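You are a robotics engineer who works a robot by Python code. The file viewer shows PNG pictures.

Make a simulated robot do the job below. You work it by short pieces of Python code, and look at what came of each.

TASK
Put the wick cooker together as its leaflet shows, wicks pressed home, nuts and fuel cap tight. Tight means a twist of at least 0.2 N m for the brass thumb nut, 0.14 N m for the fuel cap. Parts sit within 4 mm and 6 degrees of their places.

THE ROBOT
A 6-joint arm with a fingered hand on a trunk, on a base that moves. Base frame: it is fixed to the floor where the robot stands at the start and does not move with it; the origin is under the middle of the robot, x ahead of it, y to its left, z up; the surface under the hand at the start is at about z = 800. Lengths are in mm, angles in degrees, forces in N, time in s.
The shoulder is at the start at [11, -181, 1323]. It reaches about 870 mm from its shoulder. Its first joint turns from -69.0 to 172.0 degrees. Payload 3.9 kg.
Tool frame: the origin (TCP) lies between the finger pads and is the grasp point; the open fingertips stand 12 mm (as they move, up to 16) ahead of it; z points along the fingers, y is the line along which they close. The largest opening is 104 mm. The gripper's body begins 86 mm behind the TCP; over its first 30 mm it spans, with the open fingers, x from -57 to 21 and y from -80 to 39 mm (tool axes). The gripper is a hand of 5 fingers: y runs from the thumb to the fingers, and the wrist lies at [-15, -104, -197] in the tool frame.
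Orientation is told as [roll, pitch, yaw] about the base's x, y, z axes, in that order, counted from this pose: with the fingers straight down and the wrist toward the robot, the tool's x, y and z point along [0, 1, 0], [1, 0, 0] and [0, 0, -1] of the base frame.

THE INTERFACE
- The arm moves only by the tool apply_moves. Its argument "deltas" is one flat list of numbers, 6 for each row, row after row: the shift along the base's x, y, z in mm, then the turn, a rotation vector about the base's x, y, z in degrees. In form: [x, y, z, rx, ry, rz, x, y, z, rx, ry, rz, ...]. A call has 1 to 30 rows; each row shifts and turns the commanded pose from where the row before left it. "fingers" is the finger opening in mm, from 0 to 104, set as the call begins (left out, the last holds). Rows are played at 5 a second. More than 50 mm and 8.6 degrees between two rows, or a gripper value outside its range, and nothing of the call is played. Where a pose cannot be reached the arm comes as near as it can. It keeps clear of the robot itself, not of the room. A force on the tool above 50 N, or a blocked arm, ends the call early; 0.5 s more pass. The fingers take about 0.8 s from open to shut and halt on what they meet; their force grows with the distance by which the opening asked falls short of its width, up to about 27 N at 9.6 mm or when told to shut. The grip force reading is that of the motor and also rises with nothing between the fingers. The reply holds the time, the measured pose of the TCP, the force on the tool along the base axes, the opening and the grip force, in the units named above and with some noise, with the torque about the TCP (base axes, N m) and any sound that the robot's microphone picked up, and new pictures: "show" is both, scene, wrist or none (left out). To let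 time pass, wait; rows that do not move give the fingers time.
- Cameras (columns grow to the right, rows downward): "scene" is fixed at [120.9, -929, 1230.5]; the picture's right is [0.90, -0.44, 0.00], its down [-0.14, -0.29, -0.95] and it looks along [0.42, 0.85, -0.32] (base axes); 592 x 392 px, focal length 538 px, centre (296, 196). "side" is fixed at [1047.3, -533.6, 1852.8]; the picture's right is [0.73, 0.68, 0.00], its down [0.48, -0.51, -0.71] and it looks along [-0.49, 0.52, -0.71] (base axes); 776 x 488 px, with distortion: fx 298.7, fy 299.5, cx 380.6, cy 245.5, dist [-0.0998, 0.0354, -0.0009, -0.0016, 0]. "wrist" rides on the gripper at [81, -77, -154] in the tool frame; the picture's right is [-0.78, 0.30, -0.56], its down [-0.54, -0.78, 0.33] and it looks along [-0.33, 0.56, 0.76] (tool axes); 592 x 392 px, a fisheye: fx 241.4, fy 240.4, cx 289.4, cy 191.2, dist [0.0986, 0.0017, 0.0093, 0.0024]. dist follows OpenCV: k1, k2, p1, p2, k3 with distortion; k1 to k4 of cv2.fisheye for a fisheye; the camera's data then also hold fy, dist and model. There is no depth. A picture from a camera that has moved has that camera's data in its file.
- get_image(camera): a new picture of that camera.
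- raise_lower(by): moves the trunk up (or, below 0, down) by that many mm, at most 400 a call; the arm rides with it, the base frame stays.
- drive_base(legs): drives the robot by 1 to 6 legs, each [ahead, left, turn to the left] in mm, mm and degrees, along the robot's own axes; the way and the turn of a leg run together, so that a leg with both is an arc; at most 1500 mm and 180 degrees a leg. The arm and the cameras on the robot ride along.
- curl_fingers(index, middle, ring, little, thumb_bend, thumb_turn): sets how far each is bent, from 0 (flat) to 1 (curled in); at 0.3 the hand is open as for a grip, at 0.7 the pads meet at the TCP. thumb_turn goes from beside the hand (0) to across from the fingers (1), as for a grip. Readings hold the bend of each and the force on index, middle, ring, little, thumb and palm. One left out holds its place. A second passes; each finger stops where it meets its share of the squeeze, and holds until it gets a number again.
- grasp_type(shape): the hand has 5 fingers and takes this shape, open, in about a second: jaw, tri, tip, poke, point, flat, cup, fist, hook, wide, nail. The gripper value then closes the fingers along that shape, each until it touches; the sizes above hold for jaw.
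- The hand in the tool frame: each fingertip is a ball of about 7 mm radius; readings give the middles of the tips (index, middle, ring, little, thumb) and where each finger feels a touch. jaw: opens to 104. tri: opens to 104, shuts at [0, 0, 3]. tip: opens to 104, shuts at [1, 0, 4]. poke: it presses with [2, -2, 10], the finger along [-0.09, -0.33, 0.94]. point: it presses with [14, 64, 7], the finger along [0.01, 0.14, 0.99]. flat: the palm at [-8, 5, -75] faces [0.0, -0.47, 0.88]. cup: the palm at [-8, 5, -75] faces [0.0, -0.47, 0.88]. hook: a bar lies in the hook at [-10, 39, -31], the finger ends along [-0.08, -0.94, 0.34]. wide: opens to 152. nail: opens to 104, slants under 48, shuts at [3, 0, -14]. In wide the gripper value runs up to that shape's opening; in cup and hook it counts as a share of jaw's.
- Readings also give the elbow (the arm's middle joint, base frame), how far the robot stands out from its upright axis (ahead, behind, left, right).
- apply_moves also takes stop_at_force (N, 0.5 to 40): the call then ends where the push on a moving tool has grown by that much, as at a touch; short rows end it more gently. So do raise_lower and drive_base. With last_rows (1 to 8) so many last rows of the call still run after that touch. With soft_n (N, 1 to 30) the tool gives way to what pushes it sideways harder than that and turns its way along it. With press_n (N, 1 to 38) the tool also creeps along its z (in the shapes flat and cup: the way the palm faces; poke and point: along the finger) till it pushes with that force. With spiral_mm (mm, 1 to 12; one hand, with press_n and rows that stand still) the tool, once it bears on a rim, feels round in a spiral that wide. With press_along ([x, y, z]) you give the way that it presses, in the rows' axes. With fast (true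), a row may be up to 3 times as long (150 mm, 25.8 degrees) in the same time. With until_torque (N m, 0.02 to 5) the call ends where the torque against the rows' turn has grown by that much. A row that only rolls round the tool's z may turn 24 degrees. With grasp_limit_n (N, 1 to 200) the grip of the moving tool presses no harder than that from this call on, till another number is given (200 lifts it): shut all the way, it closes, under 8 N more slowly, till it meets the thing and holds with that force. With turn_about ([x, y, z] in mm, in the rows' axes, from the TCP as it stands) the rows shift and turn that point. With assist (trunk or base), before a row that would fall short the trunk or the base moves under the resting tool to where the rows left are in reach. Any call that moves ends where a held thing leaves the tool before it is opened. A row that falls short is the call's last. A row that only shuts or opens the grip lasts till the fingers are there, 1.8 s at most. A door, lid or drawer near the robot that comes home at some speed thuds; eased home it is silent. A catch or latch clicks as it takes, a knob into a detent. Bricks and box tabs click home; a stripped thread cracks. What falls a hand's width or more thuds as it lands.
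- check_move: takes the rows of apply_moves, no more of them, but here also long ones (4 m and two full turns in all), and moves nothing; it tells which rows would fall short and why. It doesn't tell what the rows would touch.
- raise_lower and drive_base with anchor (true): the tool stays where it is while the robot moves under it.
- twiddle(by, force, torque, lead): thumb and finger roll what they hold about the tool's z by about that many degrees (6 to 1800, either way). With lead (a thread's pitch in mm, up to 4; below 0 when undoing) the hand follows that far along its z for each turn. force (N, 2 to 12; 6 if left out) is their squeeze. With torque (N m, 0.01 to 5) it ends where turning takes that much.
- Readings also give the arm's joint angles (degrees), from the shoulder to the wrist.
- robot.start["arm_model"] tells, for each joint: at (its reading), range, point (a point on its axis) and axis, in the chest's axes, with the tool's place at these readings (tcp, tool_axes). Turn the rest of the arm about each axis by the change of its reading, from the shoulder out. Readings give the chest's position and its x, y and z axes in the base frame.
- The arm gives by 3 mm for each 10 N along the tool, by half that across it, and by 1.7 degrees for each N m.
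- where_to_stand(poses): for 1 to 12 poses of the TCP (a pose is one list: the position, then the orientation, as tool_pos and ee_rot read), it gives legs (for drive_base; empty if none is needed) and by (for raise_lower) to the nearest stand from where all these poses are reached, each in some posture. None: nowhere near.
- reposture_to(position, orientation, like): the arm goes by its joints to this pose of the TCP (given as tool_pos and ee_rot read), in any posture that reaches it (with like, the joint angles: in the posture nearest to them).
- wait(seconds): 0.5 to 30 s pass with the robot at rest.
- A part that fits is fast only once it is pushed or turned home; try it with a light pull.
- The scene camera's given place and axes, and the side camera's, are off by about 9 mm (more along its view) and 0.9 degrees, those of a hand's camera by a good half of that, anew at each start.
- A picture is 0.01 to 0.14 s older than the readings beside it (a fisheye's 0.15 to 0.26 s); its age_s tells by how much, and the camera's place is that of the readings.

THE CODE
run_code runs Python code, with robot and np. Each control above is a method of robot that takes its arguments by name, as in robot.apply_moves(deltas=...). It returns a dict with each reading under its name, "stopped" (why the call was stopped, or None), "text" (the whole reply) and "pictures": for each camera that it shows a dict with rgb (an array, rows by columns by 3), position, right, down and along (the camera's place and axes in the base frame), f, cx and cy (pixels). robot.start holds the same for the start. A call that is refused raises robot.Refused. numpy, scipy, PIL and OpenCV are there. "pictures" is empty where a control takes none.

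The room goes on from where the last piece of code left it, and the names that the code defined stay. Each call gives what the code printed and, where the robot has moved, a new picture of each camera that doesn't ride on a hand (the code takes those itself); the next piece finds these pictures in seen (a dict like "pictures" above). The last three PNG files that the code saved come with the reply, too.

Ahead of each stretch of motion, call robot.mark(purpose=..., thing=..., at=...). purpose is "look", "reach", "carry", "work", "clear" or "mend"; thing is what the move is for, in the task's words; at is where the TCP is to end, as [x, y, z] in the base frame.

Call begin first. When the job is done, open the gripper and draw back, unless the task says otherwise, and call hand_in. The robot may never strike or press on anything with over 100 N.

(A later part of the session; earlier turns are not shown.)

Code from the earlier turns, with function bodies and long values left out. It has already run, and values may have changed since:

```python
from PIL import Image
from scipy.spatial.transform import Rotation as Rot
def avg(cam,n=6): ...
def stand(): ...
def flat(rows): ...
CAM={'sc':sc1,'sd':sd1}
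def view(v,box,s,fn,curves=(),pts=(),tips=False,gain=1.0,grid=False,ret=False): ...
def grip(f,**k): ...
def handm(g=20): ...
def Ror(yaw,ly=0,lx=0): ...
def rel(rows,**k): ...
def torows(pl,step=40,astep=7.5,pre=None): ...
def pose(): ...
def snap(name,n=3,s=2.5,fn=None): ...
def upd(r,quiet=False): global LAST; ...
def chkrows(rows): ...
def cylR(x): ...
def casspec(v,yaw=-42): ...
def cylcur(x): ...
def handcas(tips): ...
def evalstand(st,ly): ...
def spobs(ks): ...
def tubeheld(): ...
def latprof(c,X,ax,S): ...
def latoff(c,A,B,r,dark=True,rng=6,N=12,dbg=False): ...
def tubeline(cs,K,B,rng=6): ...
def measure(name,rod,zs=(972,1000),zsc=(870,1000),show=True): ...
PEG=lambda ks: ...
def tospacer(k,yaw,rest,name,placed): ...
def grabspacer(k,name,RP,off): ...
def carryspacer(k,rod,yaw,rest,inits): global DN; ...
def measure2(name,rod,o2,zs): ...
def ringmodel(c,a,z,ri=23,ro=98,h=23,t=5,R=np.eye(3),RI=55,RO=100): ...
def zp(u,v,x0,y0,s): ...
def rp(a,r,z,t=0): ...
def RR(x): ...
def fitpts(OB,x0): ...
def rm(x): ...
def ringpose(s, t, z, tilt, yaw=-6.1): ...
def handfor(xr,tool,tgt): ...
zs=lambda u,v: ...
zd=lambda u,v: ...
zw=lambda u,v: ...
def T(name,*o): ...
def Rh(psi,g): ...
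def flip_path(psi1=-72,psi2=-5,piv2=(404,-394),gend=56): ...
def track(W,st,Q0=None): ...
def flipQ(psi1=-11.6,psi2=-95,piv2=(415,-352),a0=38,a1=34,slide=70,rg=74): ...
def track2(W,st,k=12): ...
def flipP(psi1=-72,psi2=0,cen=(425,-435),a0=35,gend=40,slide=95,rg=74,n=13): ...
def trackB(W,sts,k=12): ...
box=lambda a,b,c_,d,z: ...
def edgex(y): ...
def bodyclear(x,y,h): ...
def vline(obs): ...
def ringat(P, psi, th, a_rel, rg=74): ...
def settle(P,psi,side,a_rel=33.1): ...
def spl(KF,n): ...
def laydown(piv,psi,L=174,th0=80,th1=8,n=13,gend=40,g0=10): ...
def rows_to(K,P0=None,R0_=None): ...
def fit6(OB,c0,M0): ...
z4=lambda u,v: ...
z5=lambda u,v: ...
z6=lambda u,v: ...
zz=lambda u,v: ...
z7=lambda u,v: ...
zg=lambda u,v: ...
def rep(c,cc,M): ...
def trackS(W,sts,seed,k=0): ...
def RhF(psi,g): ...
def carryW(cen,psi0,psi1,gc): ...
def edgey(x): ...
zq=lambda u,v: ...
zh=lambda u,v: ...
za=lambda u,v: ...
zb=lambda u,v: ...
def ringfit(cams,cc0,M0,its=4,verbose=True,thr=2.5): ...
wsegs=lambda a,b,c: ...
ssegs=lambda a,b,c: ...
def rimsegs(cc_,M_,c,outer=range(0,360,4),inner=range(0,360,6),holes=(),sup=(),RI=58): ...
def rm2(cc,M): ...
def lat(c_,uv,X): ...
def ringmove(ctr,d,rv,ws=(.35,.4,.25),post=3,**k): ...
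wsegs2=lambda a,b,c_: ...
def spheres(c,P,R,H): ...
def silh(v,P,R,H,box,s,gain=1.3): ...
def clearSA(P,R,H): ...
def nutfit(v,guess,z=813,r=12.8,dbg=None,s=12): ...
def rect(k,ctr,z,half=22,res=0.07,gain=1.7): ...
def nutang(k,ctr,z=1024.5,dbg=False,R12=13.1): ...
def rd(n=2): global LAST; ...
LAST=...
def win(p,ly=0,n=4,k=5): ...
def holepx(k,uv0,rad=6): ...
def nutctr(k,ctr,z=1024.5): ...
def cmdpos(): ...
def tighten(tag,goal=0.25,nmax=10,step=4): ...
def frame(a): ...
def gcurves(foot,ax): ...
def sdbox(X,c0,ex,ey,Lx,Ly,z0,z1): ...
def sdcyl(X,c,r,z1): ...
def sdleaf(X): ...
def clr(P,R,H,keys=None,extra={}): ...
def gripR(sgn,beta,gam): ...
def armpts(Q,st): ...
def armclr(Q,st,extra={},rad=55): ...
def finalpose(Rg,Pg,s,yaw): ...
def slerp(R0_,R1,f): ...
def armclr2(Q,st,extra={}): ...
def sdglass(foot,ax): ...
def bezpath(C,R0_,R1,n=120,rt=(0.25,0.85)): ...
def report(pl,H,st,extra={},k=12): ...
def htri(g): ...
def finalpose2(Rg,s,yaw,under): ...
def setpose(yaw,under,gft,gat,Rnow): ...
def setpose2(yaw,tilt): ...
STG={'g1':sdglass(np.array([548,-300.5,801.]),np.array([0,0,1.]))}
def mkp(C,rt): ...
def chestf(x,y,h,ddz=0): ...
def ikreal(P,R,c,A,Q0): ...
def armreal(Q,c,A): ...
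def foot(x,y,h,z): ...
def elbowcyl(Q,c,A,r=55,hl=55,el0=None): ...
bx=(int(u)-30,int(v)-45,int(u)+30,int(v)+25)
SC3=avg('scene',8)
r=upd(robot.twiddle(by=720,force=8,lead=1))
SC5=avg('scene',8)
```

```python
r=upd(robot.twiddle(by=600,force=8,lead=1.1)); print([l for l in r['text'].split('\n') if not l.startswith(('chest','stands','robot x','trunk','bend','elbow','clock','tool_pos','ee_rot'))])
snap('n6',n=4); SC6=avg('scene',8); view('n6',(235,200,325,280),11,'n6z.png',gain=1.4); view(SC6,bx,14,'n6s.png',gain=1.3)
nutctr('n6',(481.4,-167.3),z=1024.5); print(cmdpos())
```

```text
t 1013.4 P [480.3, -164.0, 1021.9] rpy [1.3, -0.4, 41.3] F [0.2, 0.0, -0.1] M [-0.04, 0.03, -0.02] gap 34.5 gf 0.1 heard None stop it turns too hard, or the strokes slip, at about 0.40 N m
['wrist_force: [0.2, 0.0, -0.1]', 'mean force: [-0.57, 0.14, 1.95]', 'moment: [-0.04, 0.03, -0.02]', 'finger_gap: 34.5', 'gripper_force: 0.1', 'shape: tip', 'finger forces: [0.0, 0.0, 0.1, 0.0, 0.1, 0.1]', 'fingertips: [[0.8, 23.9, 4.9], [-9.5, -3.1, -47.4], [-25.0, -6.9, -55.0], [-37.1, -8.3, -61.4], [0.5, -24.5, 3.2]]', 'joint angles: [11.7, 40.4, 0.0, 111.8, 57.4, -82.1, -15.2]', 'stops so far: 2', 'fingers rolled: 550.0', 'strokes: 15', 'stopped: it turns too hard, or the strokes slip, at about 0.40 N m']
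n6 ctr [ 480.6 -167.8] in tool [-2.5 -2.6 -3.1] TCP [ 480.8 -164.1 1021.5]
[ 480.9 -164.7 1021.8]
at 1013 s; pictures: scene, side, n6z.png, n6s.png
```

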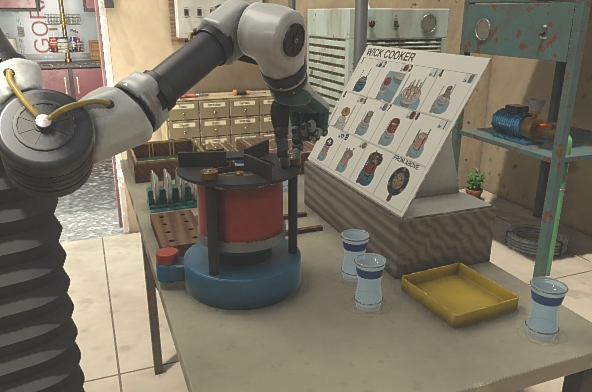

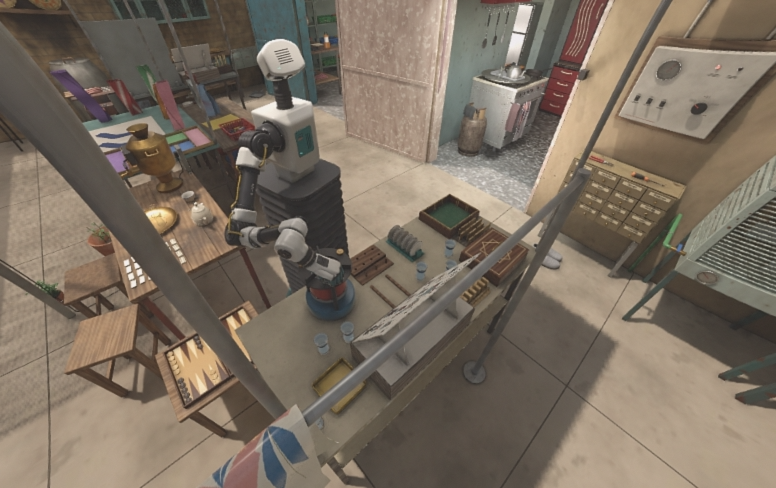

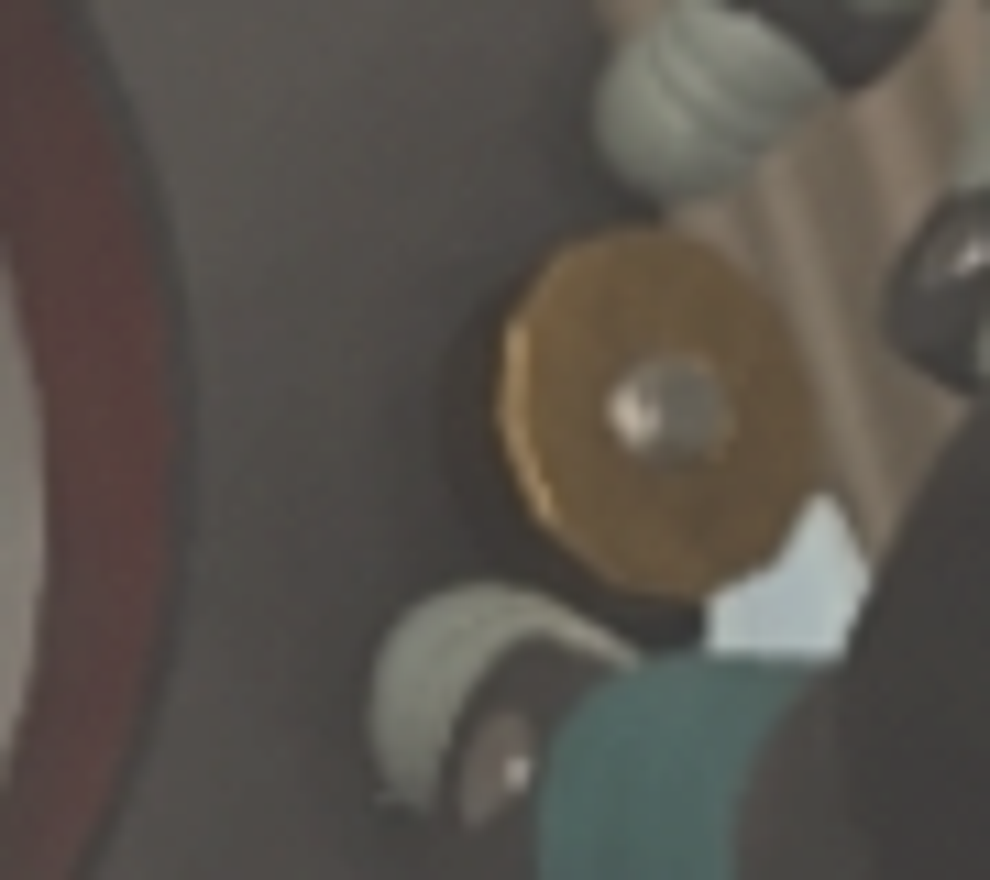

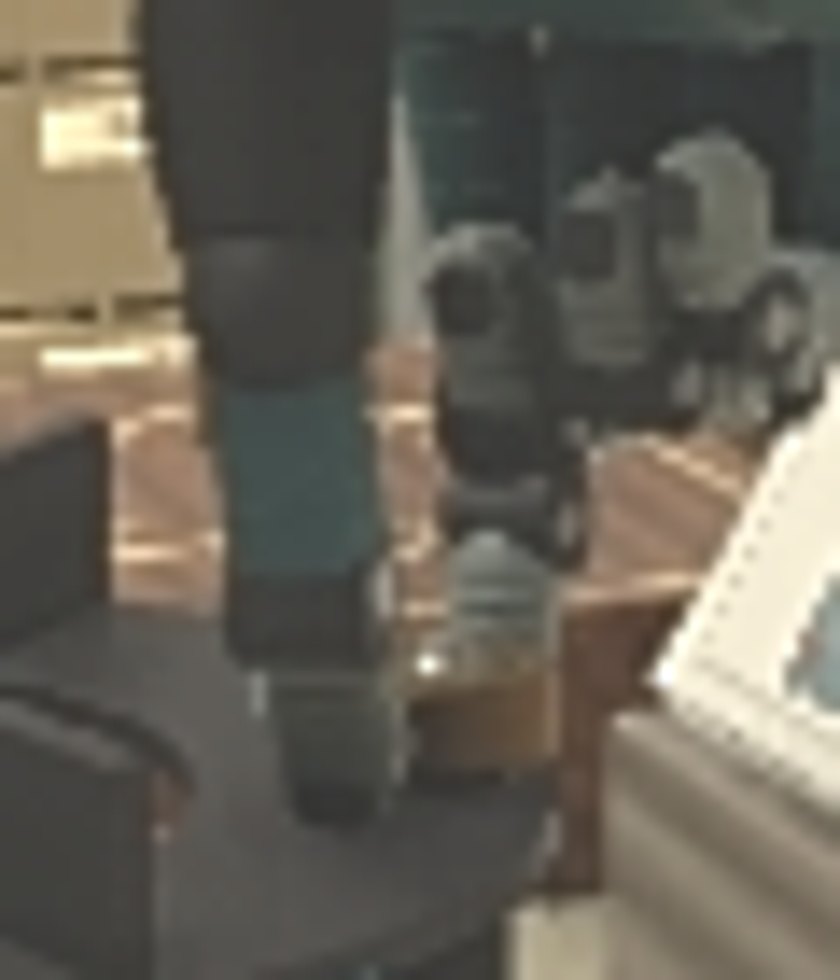

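```python
P,R=pose(); Rt=Ror(41.3); tgt=np.array([480.8,-167.9,1023.2])+Rt@np.array([0.5,1.2,0]); d=tgt-cmdpos(); rv=Rot.from_matrix(Rt@R.T).as_rotvec(degrees=True); print(d,rv)
r=rel([np.r_[d,rv],[0,0,0],[0,0,0]]); snap('n7',n=4); ctr,t=nutctr('n7',(480.8,-167.9)); print(cmdpos(),LAST['fingertips'][0],LAST['fingertips'][4])
view('n7',(235,200,325,280),11,'n7z.png',gain=1.4,tips=True)
```

```text
[ 0.5 -2.1  1.4] [-1.2 -0.6 -0. ]
t 1014.1 P [480.9, -165.6, 1022.5] rpy [0.0, 0.1, 41.3] F [-0.3, 0.6, 0.3] M [-0.02, 0.01, 0.02] gap 34.2 gf 0.1 heard None stop 
n7 ctr [ 480.9 -167.2] in tool [-0.9 -1.6 -1.7] TCP [ 481.5 -165.5 1022.7]
[ 480.9 -167.  1023.1] [0.8, 23.9, 4.9] [0.5, -24.5, 3.2]
at 1014 s; pictures: scene, side, n7z.png
```

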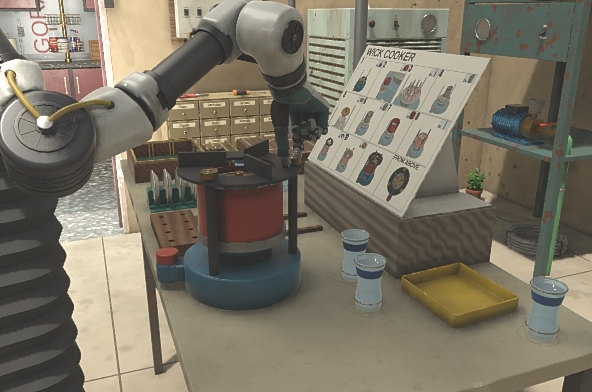

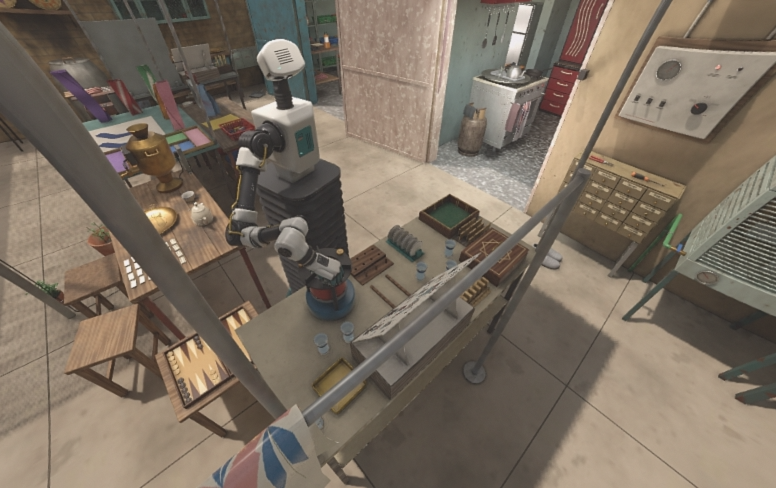

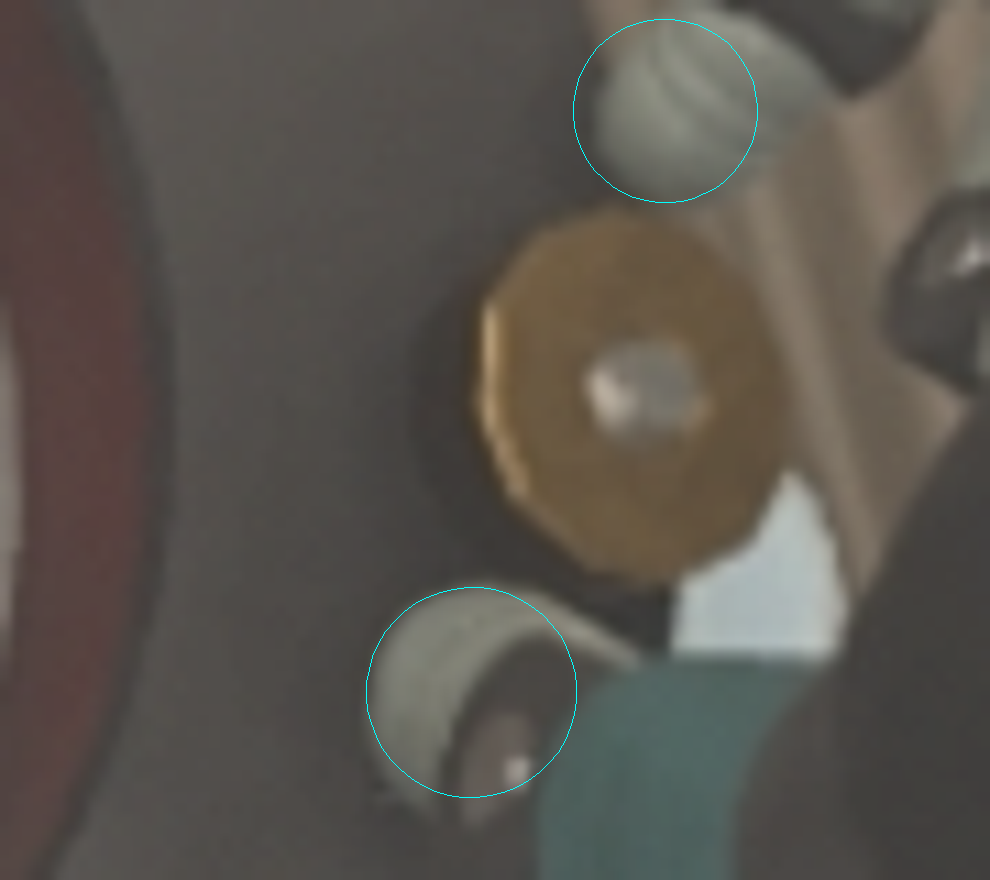

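```python
r=rel([[0,0,0]]*4,fingers=0,grasp_limit_n=14); m,F=rd(1); snap('n8',n=3); nutctr('n8',(480.8,-167.9)); print(cmdpos())
view('n8',(235,200,325,280),11,'n8z.png',gain=1.4,tips=True)
```

```text
t 1016.0 P [480.9, -165.2, 1022.5] rpy [0.0, 0.0, 41.3] F [-2.1, 0.8, 1.1] M [0.04, 0.0, -0.02] gap 21.9 gf 6.0 heard None stop 
 yaw 41.3 P [480.8, -165.2, 1022.5] Mz [0.0] Ftool [1.8 0.2 0.3] ff 5.9 5.7 tips [0.8, 16.9, 3.6] [0.0, -19.3, 3.5] touch [-0.6, 13.0, 2.6] [-1.2, -12.9, 2.5] 
n8 ctr [ 480.8 -167.5] in tool [-1.3 -2.1 -1.7] TCP [ 481.5 -165.1 1022.8]
[ 481.2 -166.6 1023.3]
at 1017 s; pictures: scene, side, n8z.png
```

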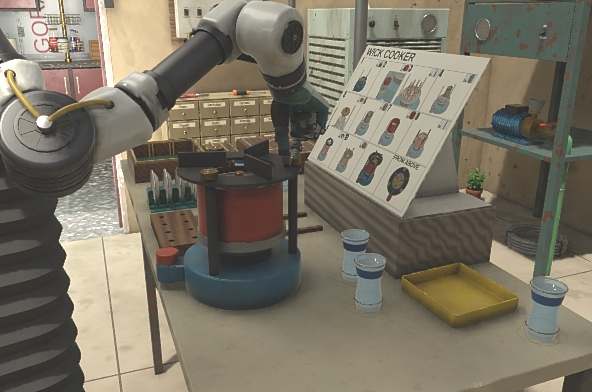

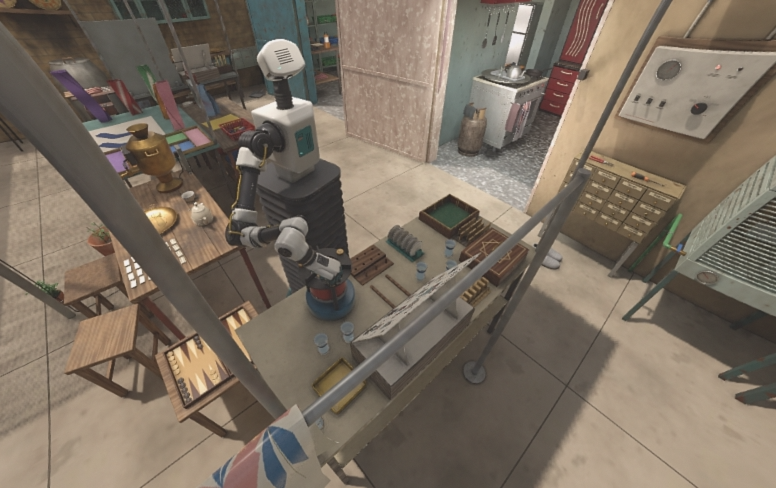

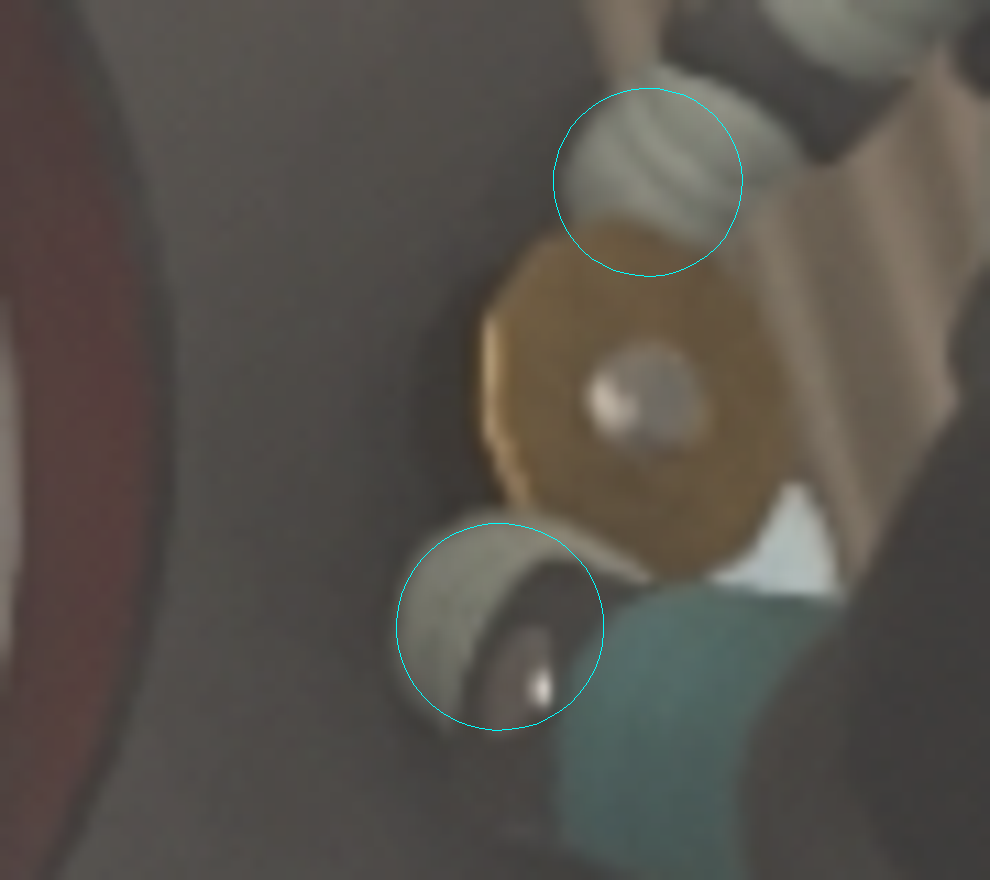

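```python
P,R=pose(); d=R@np.array([-1.0,-0.5,0]); r=rel([[d[0],d[1],0],[0,0,0],[0,0,0]],fingers=0,grasp_limit_n=14); m,F=rd(1); snap('n9',n=3); nutctr('n9',(480.8,-167.9)); print(cmdpos(),LAST['gripper_force'])
a0=nutang('n7',np.array([480.9,-167.2]))
```

```text
t 1017.8 P [480.9, -165.7, 1022.3] rpy [0.1, 0.0, 41.4] F [-0.9, 4.1, 0.1] M [0.01, 0.0, -0.01] gap 22.1 gf 14.2 heard None stop 
 yaw 41.4 P [480.9, -165.7, 1022.3] Mz [-0.01] Ftool [3.4 1.8 0.2] ff 13.3 11.4 tips [0.8, 16.9, 3.6] [0.9, -17.7, 3.1] touch [0.0, 13.5, 3.9] [-0.6, -12.4, 2.8] 
n9 ctr [ 480.6 -167.8] in tool [-0.9 -1.8 -1.8] TCP [ 481.3 -165.9 1022.7]
[ 481.3 -167.9 1023.2] 14.7
n7 vertex az 12.0 ctr [ 481.9 -167.3] apothem 12.77 n 68 cost 0.68 worst 1.01
at 1018 s; pictures: scene, side
```

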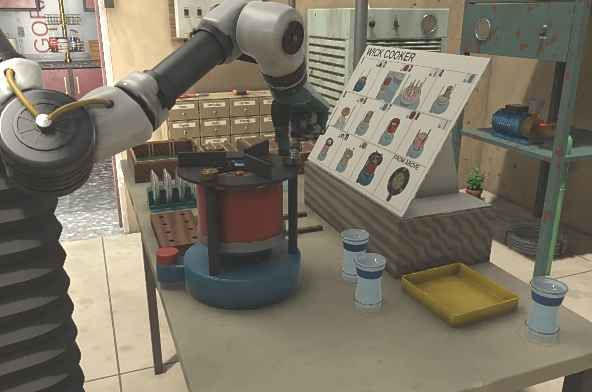

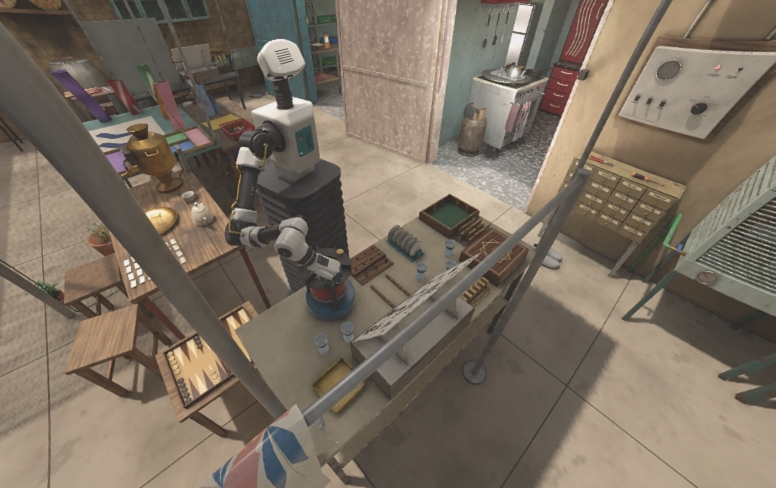

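```python
P,R=pose(); d=R@np.array([1.1,0.6,0]); r=rel([[d[0],d[1],0,0,0,-4]])
h=tighten('o1',goal=0.25,nmax=8,step=4); print(h)
nutctr('o1',(480.8,-167.9)); view('o1',(235,200,325,280),11,'o1z.png',gain=1.4,tips=True)
```

```text
t 1018.8 P [480.6, -165.1, 1022.4] rpy [-0.1, -0.3, 37.4] F [0.0, 3.1, 0.2] M [0.02, -0.03, 0.06] gap 22.1 gf 13.8 heard None stop 
step yaw 33.5 Mz 0.11 Ft [ 3.7  1.1 -0.8] drift [ 0.5 -0.9 -0.6] ff 14.5 11.5 x 1.4 -1.0 None None
step yaw 29.5 Mz 0.11 Ft [1.4 0.6 0.6] drift [-0.3 -0.1 -0.7] ff 12.5 10.8 x 0.0 -0.8 None None
step yaw 25.5 Mz 0.1 Ft [ 1.7  1.6 -0.7] drift [-0.7  0.  -0.8] ff 12.5 11.2 x 0.0 -0.8 None None
step yaw 21.4 Mz 0.13 Ft [-0.7  2.  -0.5] drift [-1.9  0.2 -1.2] ff 13.7 10.8 x 0.0 -0.8 None None
step yaw 17.6 Mz 0.15 Ft [0.2 1.3 0.1] drift [-0.9  0.  -0.3] ff 13.8 12.5 x 0.1 -0.4 None None
step yaw 13.5 Mz 0.17 Ft [ 0.8  2.5 -0.8] drift [-1.1  0.3 -0.1] ff 15.3 13.2 x 0.1 -2.7 None None
step yaw 9.9 Mz 0.24 Ft [0.6 1.9 0.6] drift [-0.5  0.2 -0.1] ff 15.9 14.0 x 0.1 -2.7 None None
 yaw 10.0 P [480.9, -165.6, 1022.5] Mz [0.29] Ftool [ 0.   1.9 -0.1] ff 15.7 14.4 tips [0.2, 17.4, 4.0] [-2.7, -17.9, 2.0] touch [-0.3, 13.6, 3.9] [-1.7, -12.5, 2.5] 
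[0.11, 0.11, 0.1, 0.13, 0.15, 0.17, np.float64(0.265)]
o1 ctr [ 480.1 -167.5] in tool [-1.6 -1.2 -1.4] TCP [ 481.  -165.7 1023.1]
at 1023 s; pictures: scene, side, o1z.png
```

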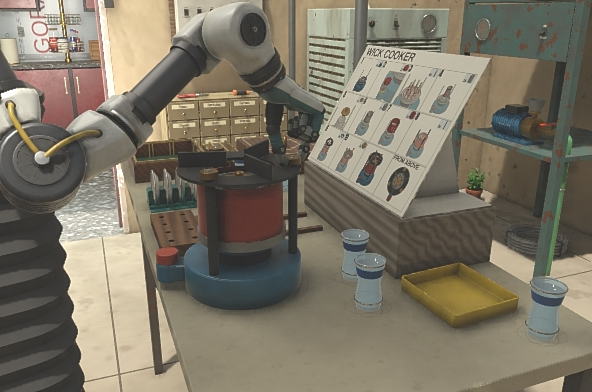

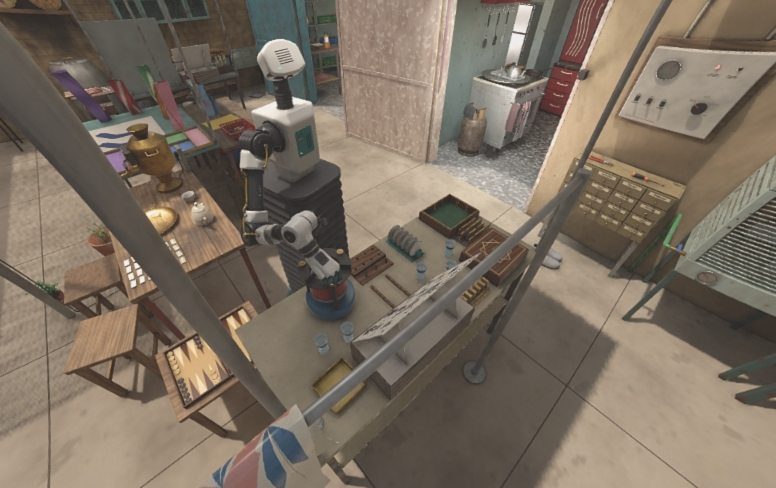

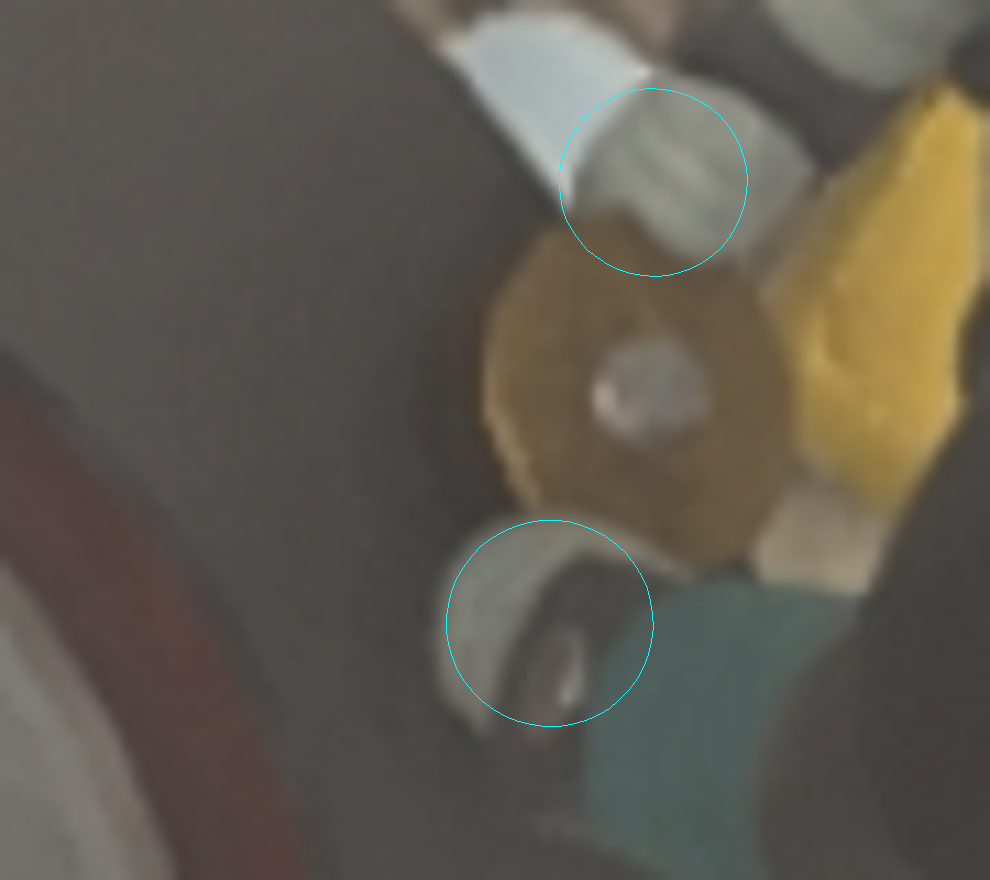

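```python
m,F=rd(3); print(m,LAST['finger forces'],LAST['touch']); a1=nutang('o1',np.array([480.5,-167.5]))
```

```text
yaw 10.0 P [480.8, -165.6, 1022.5] Mz [0.24, 0.28, 0.23] Ftool [-0.   1.6 -0.1] ff 15.6 14.0 tips [0.2, 17.4, 4.0] [-1.0, -18.3, 3.1] touch [-1.5, 13.3, 4.5] [-0.2, -13.5, 1.8] 
0.25 [15.6, 0.1, 0.1, 0.1, 14.0, 0.0] [[-1.5, 13.3, 4.5], None, None, None, [-0.2, -13.5, 1.8]]
o1 vertex az 17.0 ctr [ 479.  -167.1] apothem 13.06 n 69 cost 1.49 worst 1.87
at 1025 s; pictures: scene, side
```

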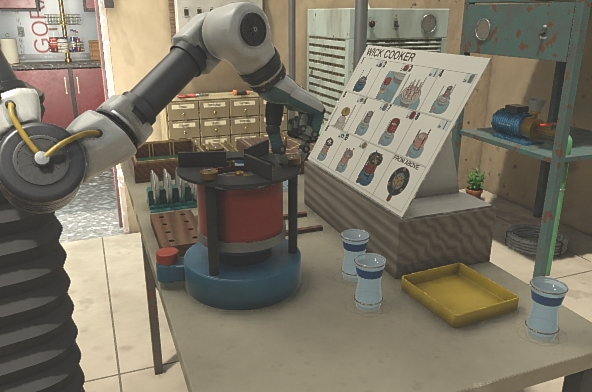

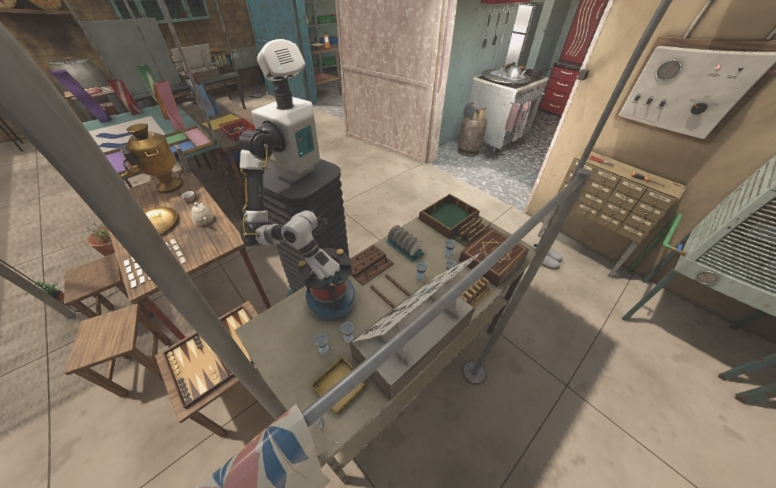

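```python
P,R=pose(); st=stand(); PE=np.array([450,-300,1130.])
pl=bezpath([P,P+[0,0,50],P+[-4,-20,105],PE+[8,50,0],PE],R,Ror(15)); report(pl,handm(44),st,STG,k=6)
rows=list(torows(pl,32,7))+[[0]*6]; t=chkrows(np.array(rows)); print(t)
if t.startswith('every'):
    robot.mark(purpose='clear',thing='brass thumb nut',at=PE.tolist())
    r=grip(44); print(LAST['finger forces'])
    if LAST['finger_gap']>38 and max(LAST['finger forces'])<1:
        r=upd(robot.apply_moves(deltas=flat(rows))); print(LAST['finger forces'])
        snap('p0',n=5,fn='p0.png',s=2.2)
        SCF=avg('scene',10); view(SCF,(140,130,420,330),4.2,'pf.png',gain=1.3)
        SDF=avg('side',10); view(SDF,(285,235,395,380),7,'pd.png',gain=1.3)
```

```text
[ 481. -166. 1022.] [ 0.  0. 10.] [ 10  29   0 117  27 -87  11  27] arm 91 {'cooker': -21}
[ 480. -169. 1056.] [ 0.  0. 11.] [ 12  33   0 119  32 -90  13  25] arm 113 {'cooker': 11}
[ 477. -182. 1086.] [ 0.  0. 13.] [ 13  41   0 121  40 -90  16  23] arm 140 {}
[ 472. -203. 1108.] [ 0.  0. 14.] [ 11  53   0 122  49 -84  20  19] arm 177 {}
[ 464. -232. 1123.] [ 0.  0. 15.] [  0  76   0 122  62 -64  28  -4] arm 193 {}
[ 456. -267. 1129.] [ 0.  0. 15.] [-12  96   0 121  74 -44  29 -99] arm 198 {}
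[ 450. -300. 1130.] [ 0.  0. 15.] [  2  77   0 118  73 -64  18 -99] arm 199 {}
would fall short: row 5, 6, 7, 8 (row 5: the arm can't take that pose from this posture; short by 11.0 mm and 0.0 degrees; the last pose is in reach with the trunk moved by -250.0 mm; with assist the robot looks for a place from which the rows are in reach)
at 1025 s; pictures: scene, side
```

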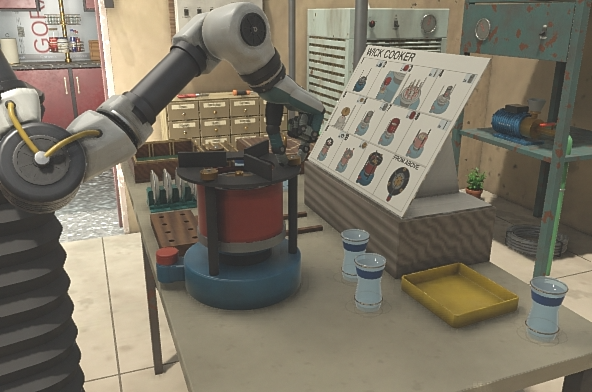

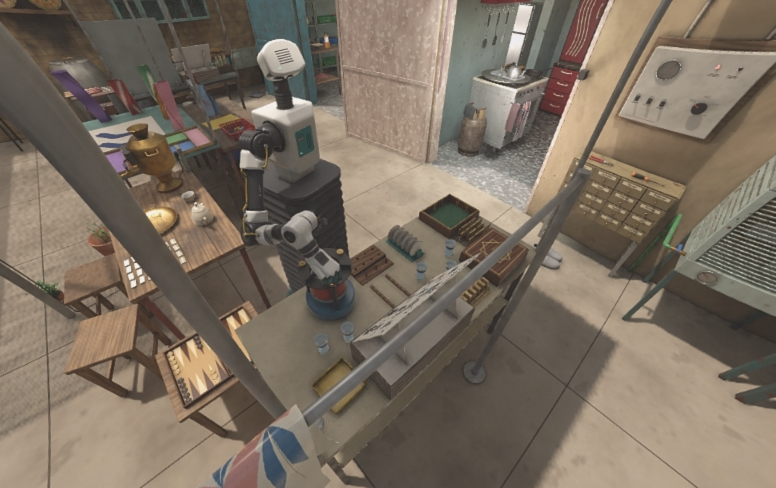

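```python
ok=None
for PE in ([505,-215,1150.],[520,-240,1135.],[500,-180,1150.],[540,-290,1120.]):
    PE=np.array(PE); pl=bezpath([P,P+[0,0,45],P+[0,0,80],PE*0.7+P*0.3+[0,0,25],PE],R,Ror(10))
    o=track(list(zip(pl['Ps'][::10],pl['Rs'][::10]))+[(PE,Ror(10))],st,LAST['joint angles']); rows=list(torows(pl,32,7))+[[0]*6]; t=chkrows(np.array(rows))
    print(PE,o[:,7].min().round(),o[-1].round(),t[:40],{k:int(v) for k,v in clr(PE,Ror(10),handm(44),extra=STG).items() if v<150})
    if t.startswith('every') and o[:,7].min()>6: ok=rows; break
if ok is not None:
    robot.mark(purpose='clear',thing='brass thumb nut',at=PE.tolist())
    r=grip(44); print(LAST['finger forces'])
    if LAST['finger_gap']>38 and max(LAST['finger forces'])<1:
        r=upd(robot.apply_moves(deltas=flat(ok))); print(LAST['finger forces'])
        snap('p0',n=5,fn='p0.png',s=2.2)
        SCF=avg('scene',10); view(SCF,(140,130,420,330),4.2,'pf.png',gain=1.3)
        SDF=avg('side',10); view(SDF,(285,235,395,380),7,'pd.png',gain=1.3)
```

```text
[ 505. -215. 1150.] 19.0 [ 25.  45.   0. 115.  45. -96.  16.  19.] every row is in reach {'cooker': 106}
t 1026.5 P [479.9, -165.2, 1024.2] rpy [0.1, 0.1, 9.5] F [-0.8, 0.1, 1.0] M [-0.03, -0.02, 0.01] gap 44.5 gf 0.0 heard None stop 
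[0.1, 0.1, 0.0, 0.0, 0.0, 0.1]
t 1028.1 P [505.1, -215.2, 1152.0] rpy [-0.3, -0.2, 9.6] F [0.3, -0.6, -0.7] M [-0.02, -0.01, 0.01] gap 44.5 gf 0.0 heard None stop 
[0.0, 0.0, 0.0, 0.0, 0.1, 0.0]
at 1028 s; pictures: scene, side, p0.png, pf.png, pd.png
```

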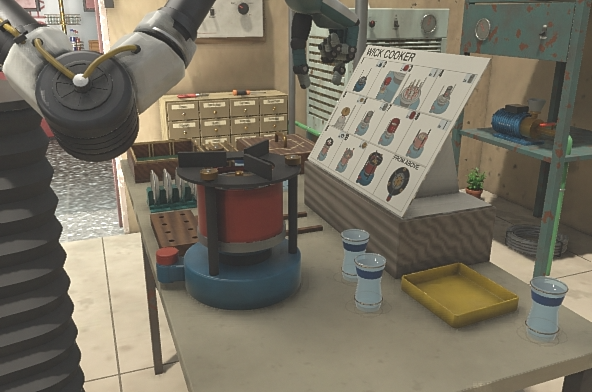

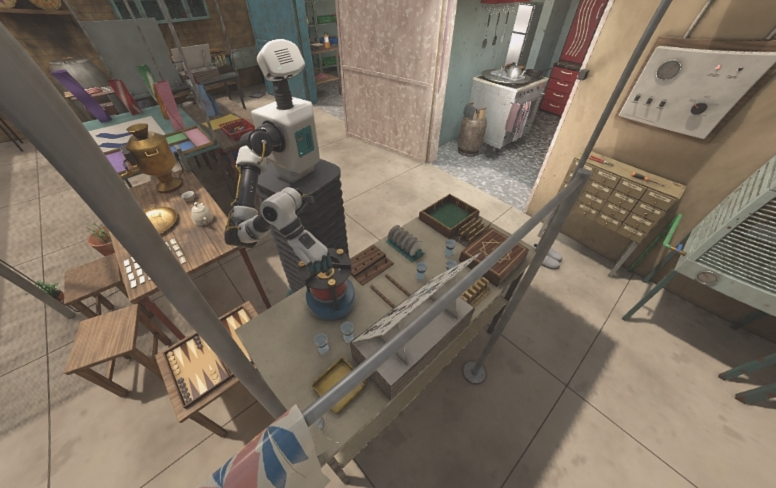

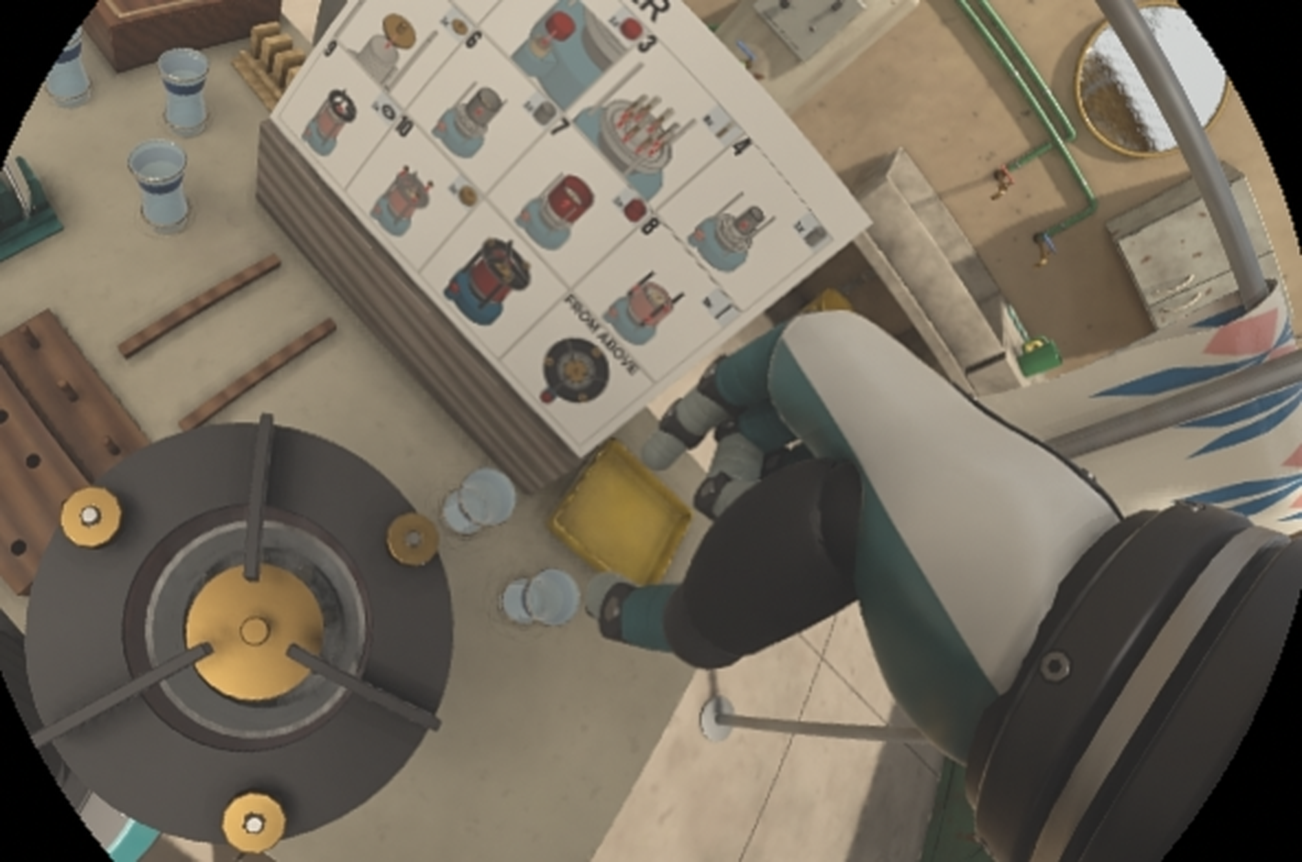

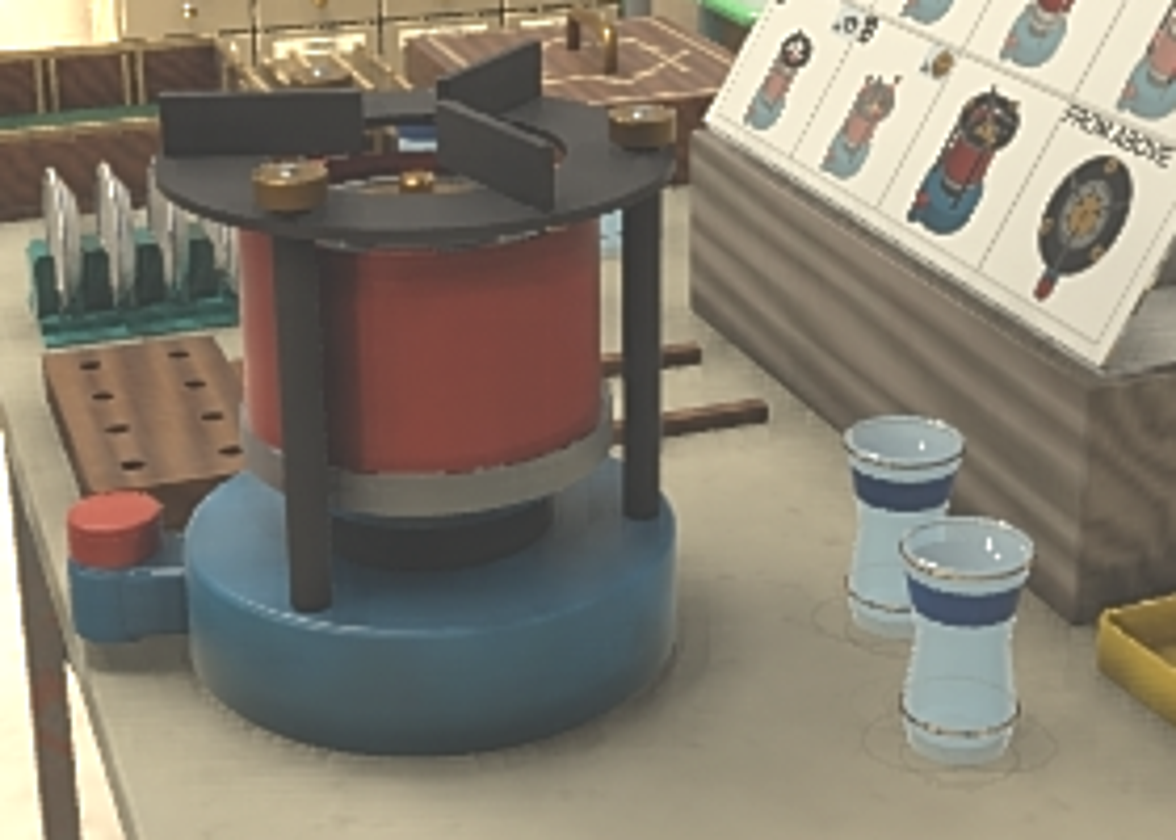

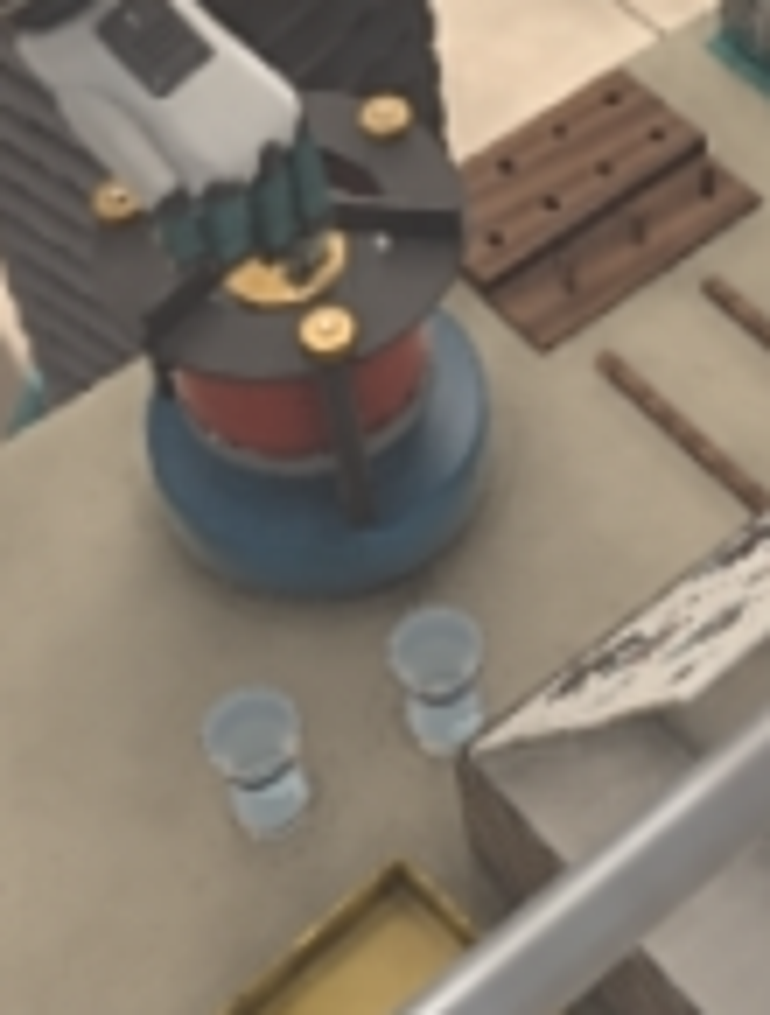

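```python
s0=robot.start['pictures']; print(list(s0))
def pair(a,b,box,s,fn,g=1.2):
    ims=[Image.fromarray(np.clip(x['rgb']*g,0,255).astype(np.uint8)).crop(box).resize((int((box[2]-box[0])*s),int((box[3]-box[1])*s)),Image.BICUBIC) for x in (a,b)]
    im=Image.new('RGB',(ims[0].width,ims[0].height*2)); im.paste(ims[0],(0,0)); im.paste(ims[1],(0,ims[0].height)); im.save(fn)
pair(s0['scene'],SCF,(110,120,592,360),2.4,'z1.png')
sd0=s0.get('side') or CAM.get('sd')
if sd0 is not None: pair(sd0,SDF,(60,150,560,440),2.2,'z2.png')
view('p0',(0,180,230,392),5,'z3.png',gain=1.4)
```

```text
['scene', 'wrist', 'side']
at 1028 s; pictures: z1.png, z2.png, z3.png
```

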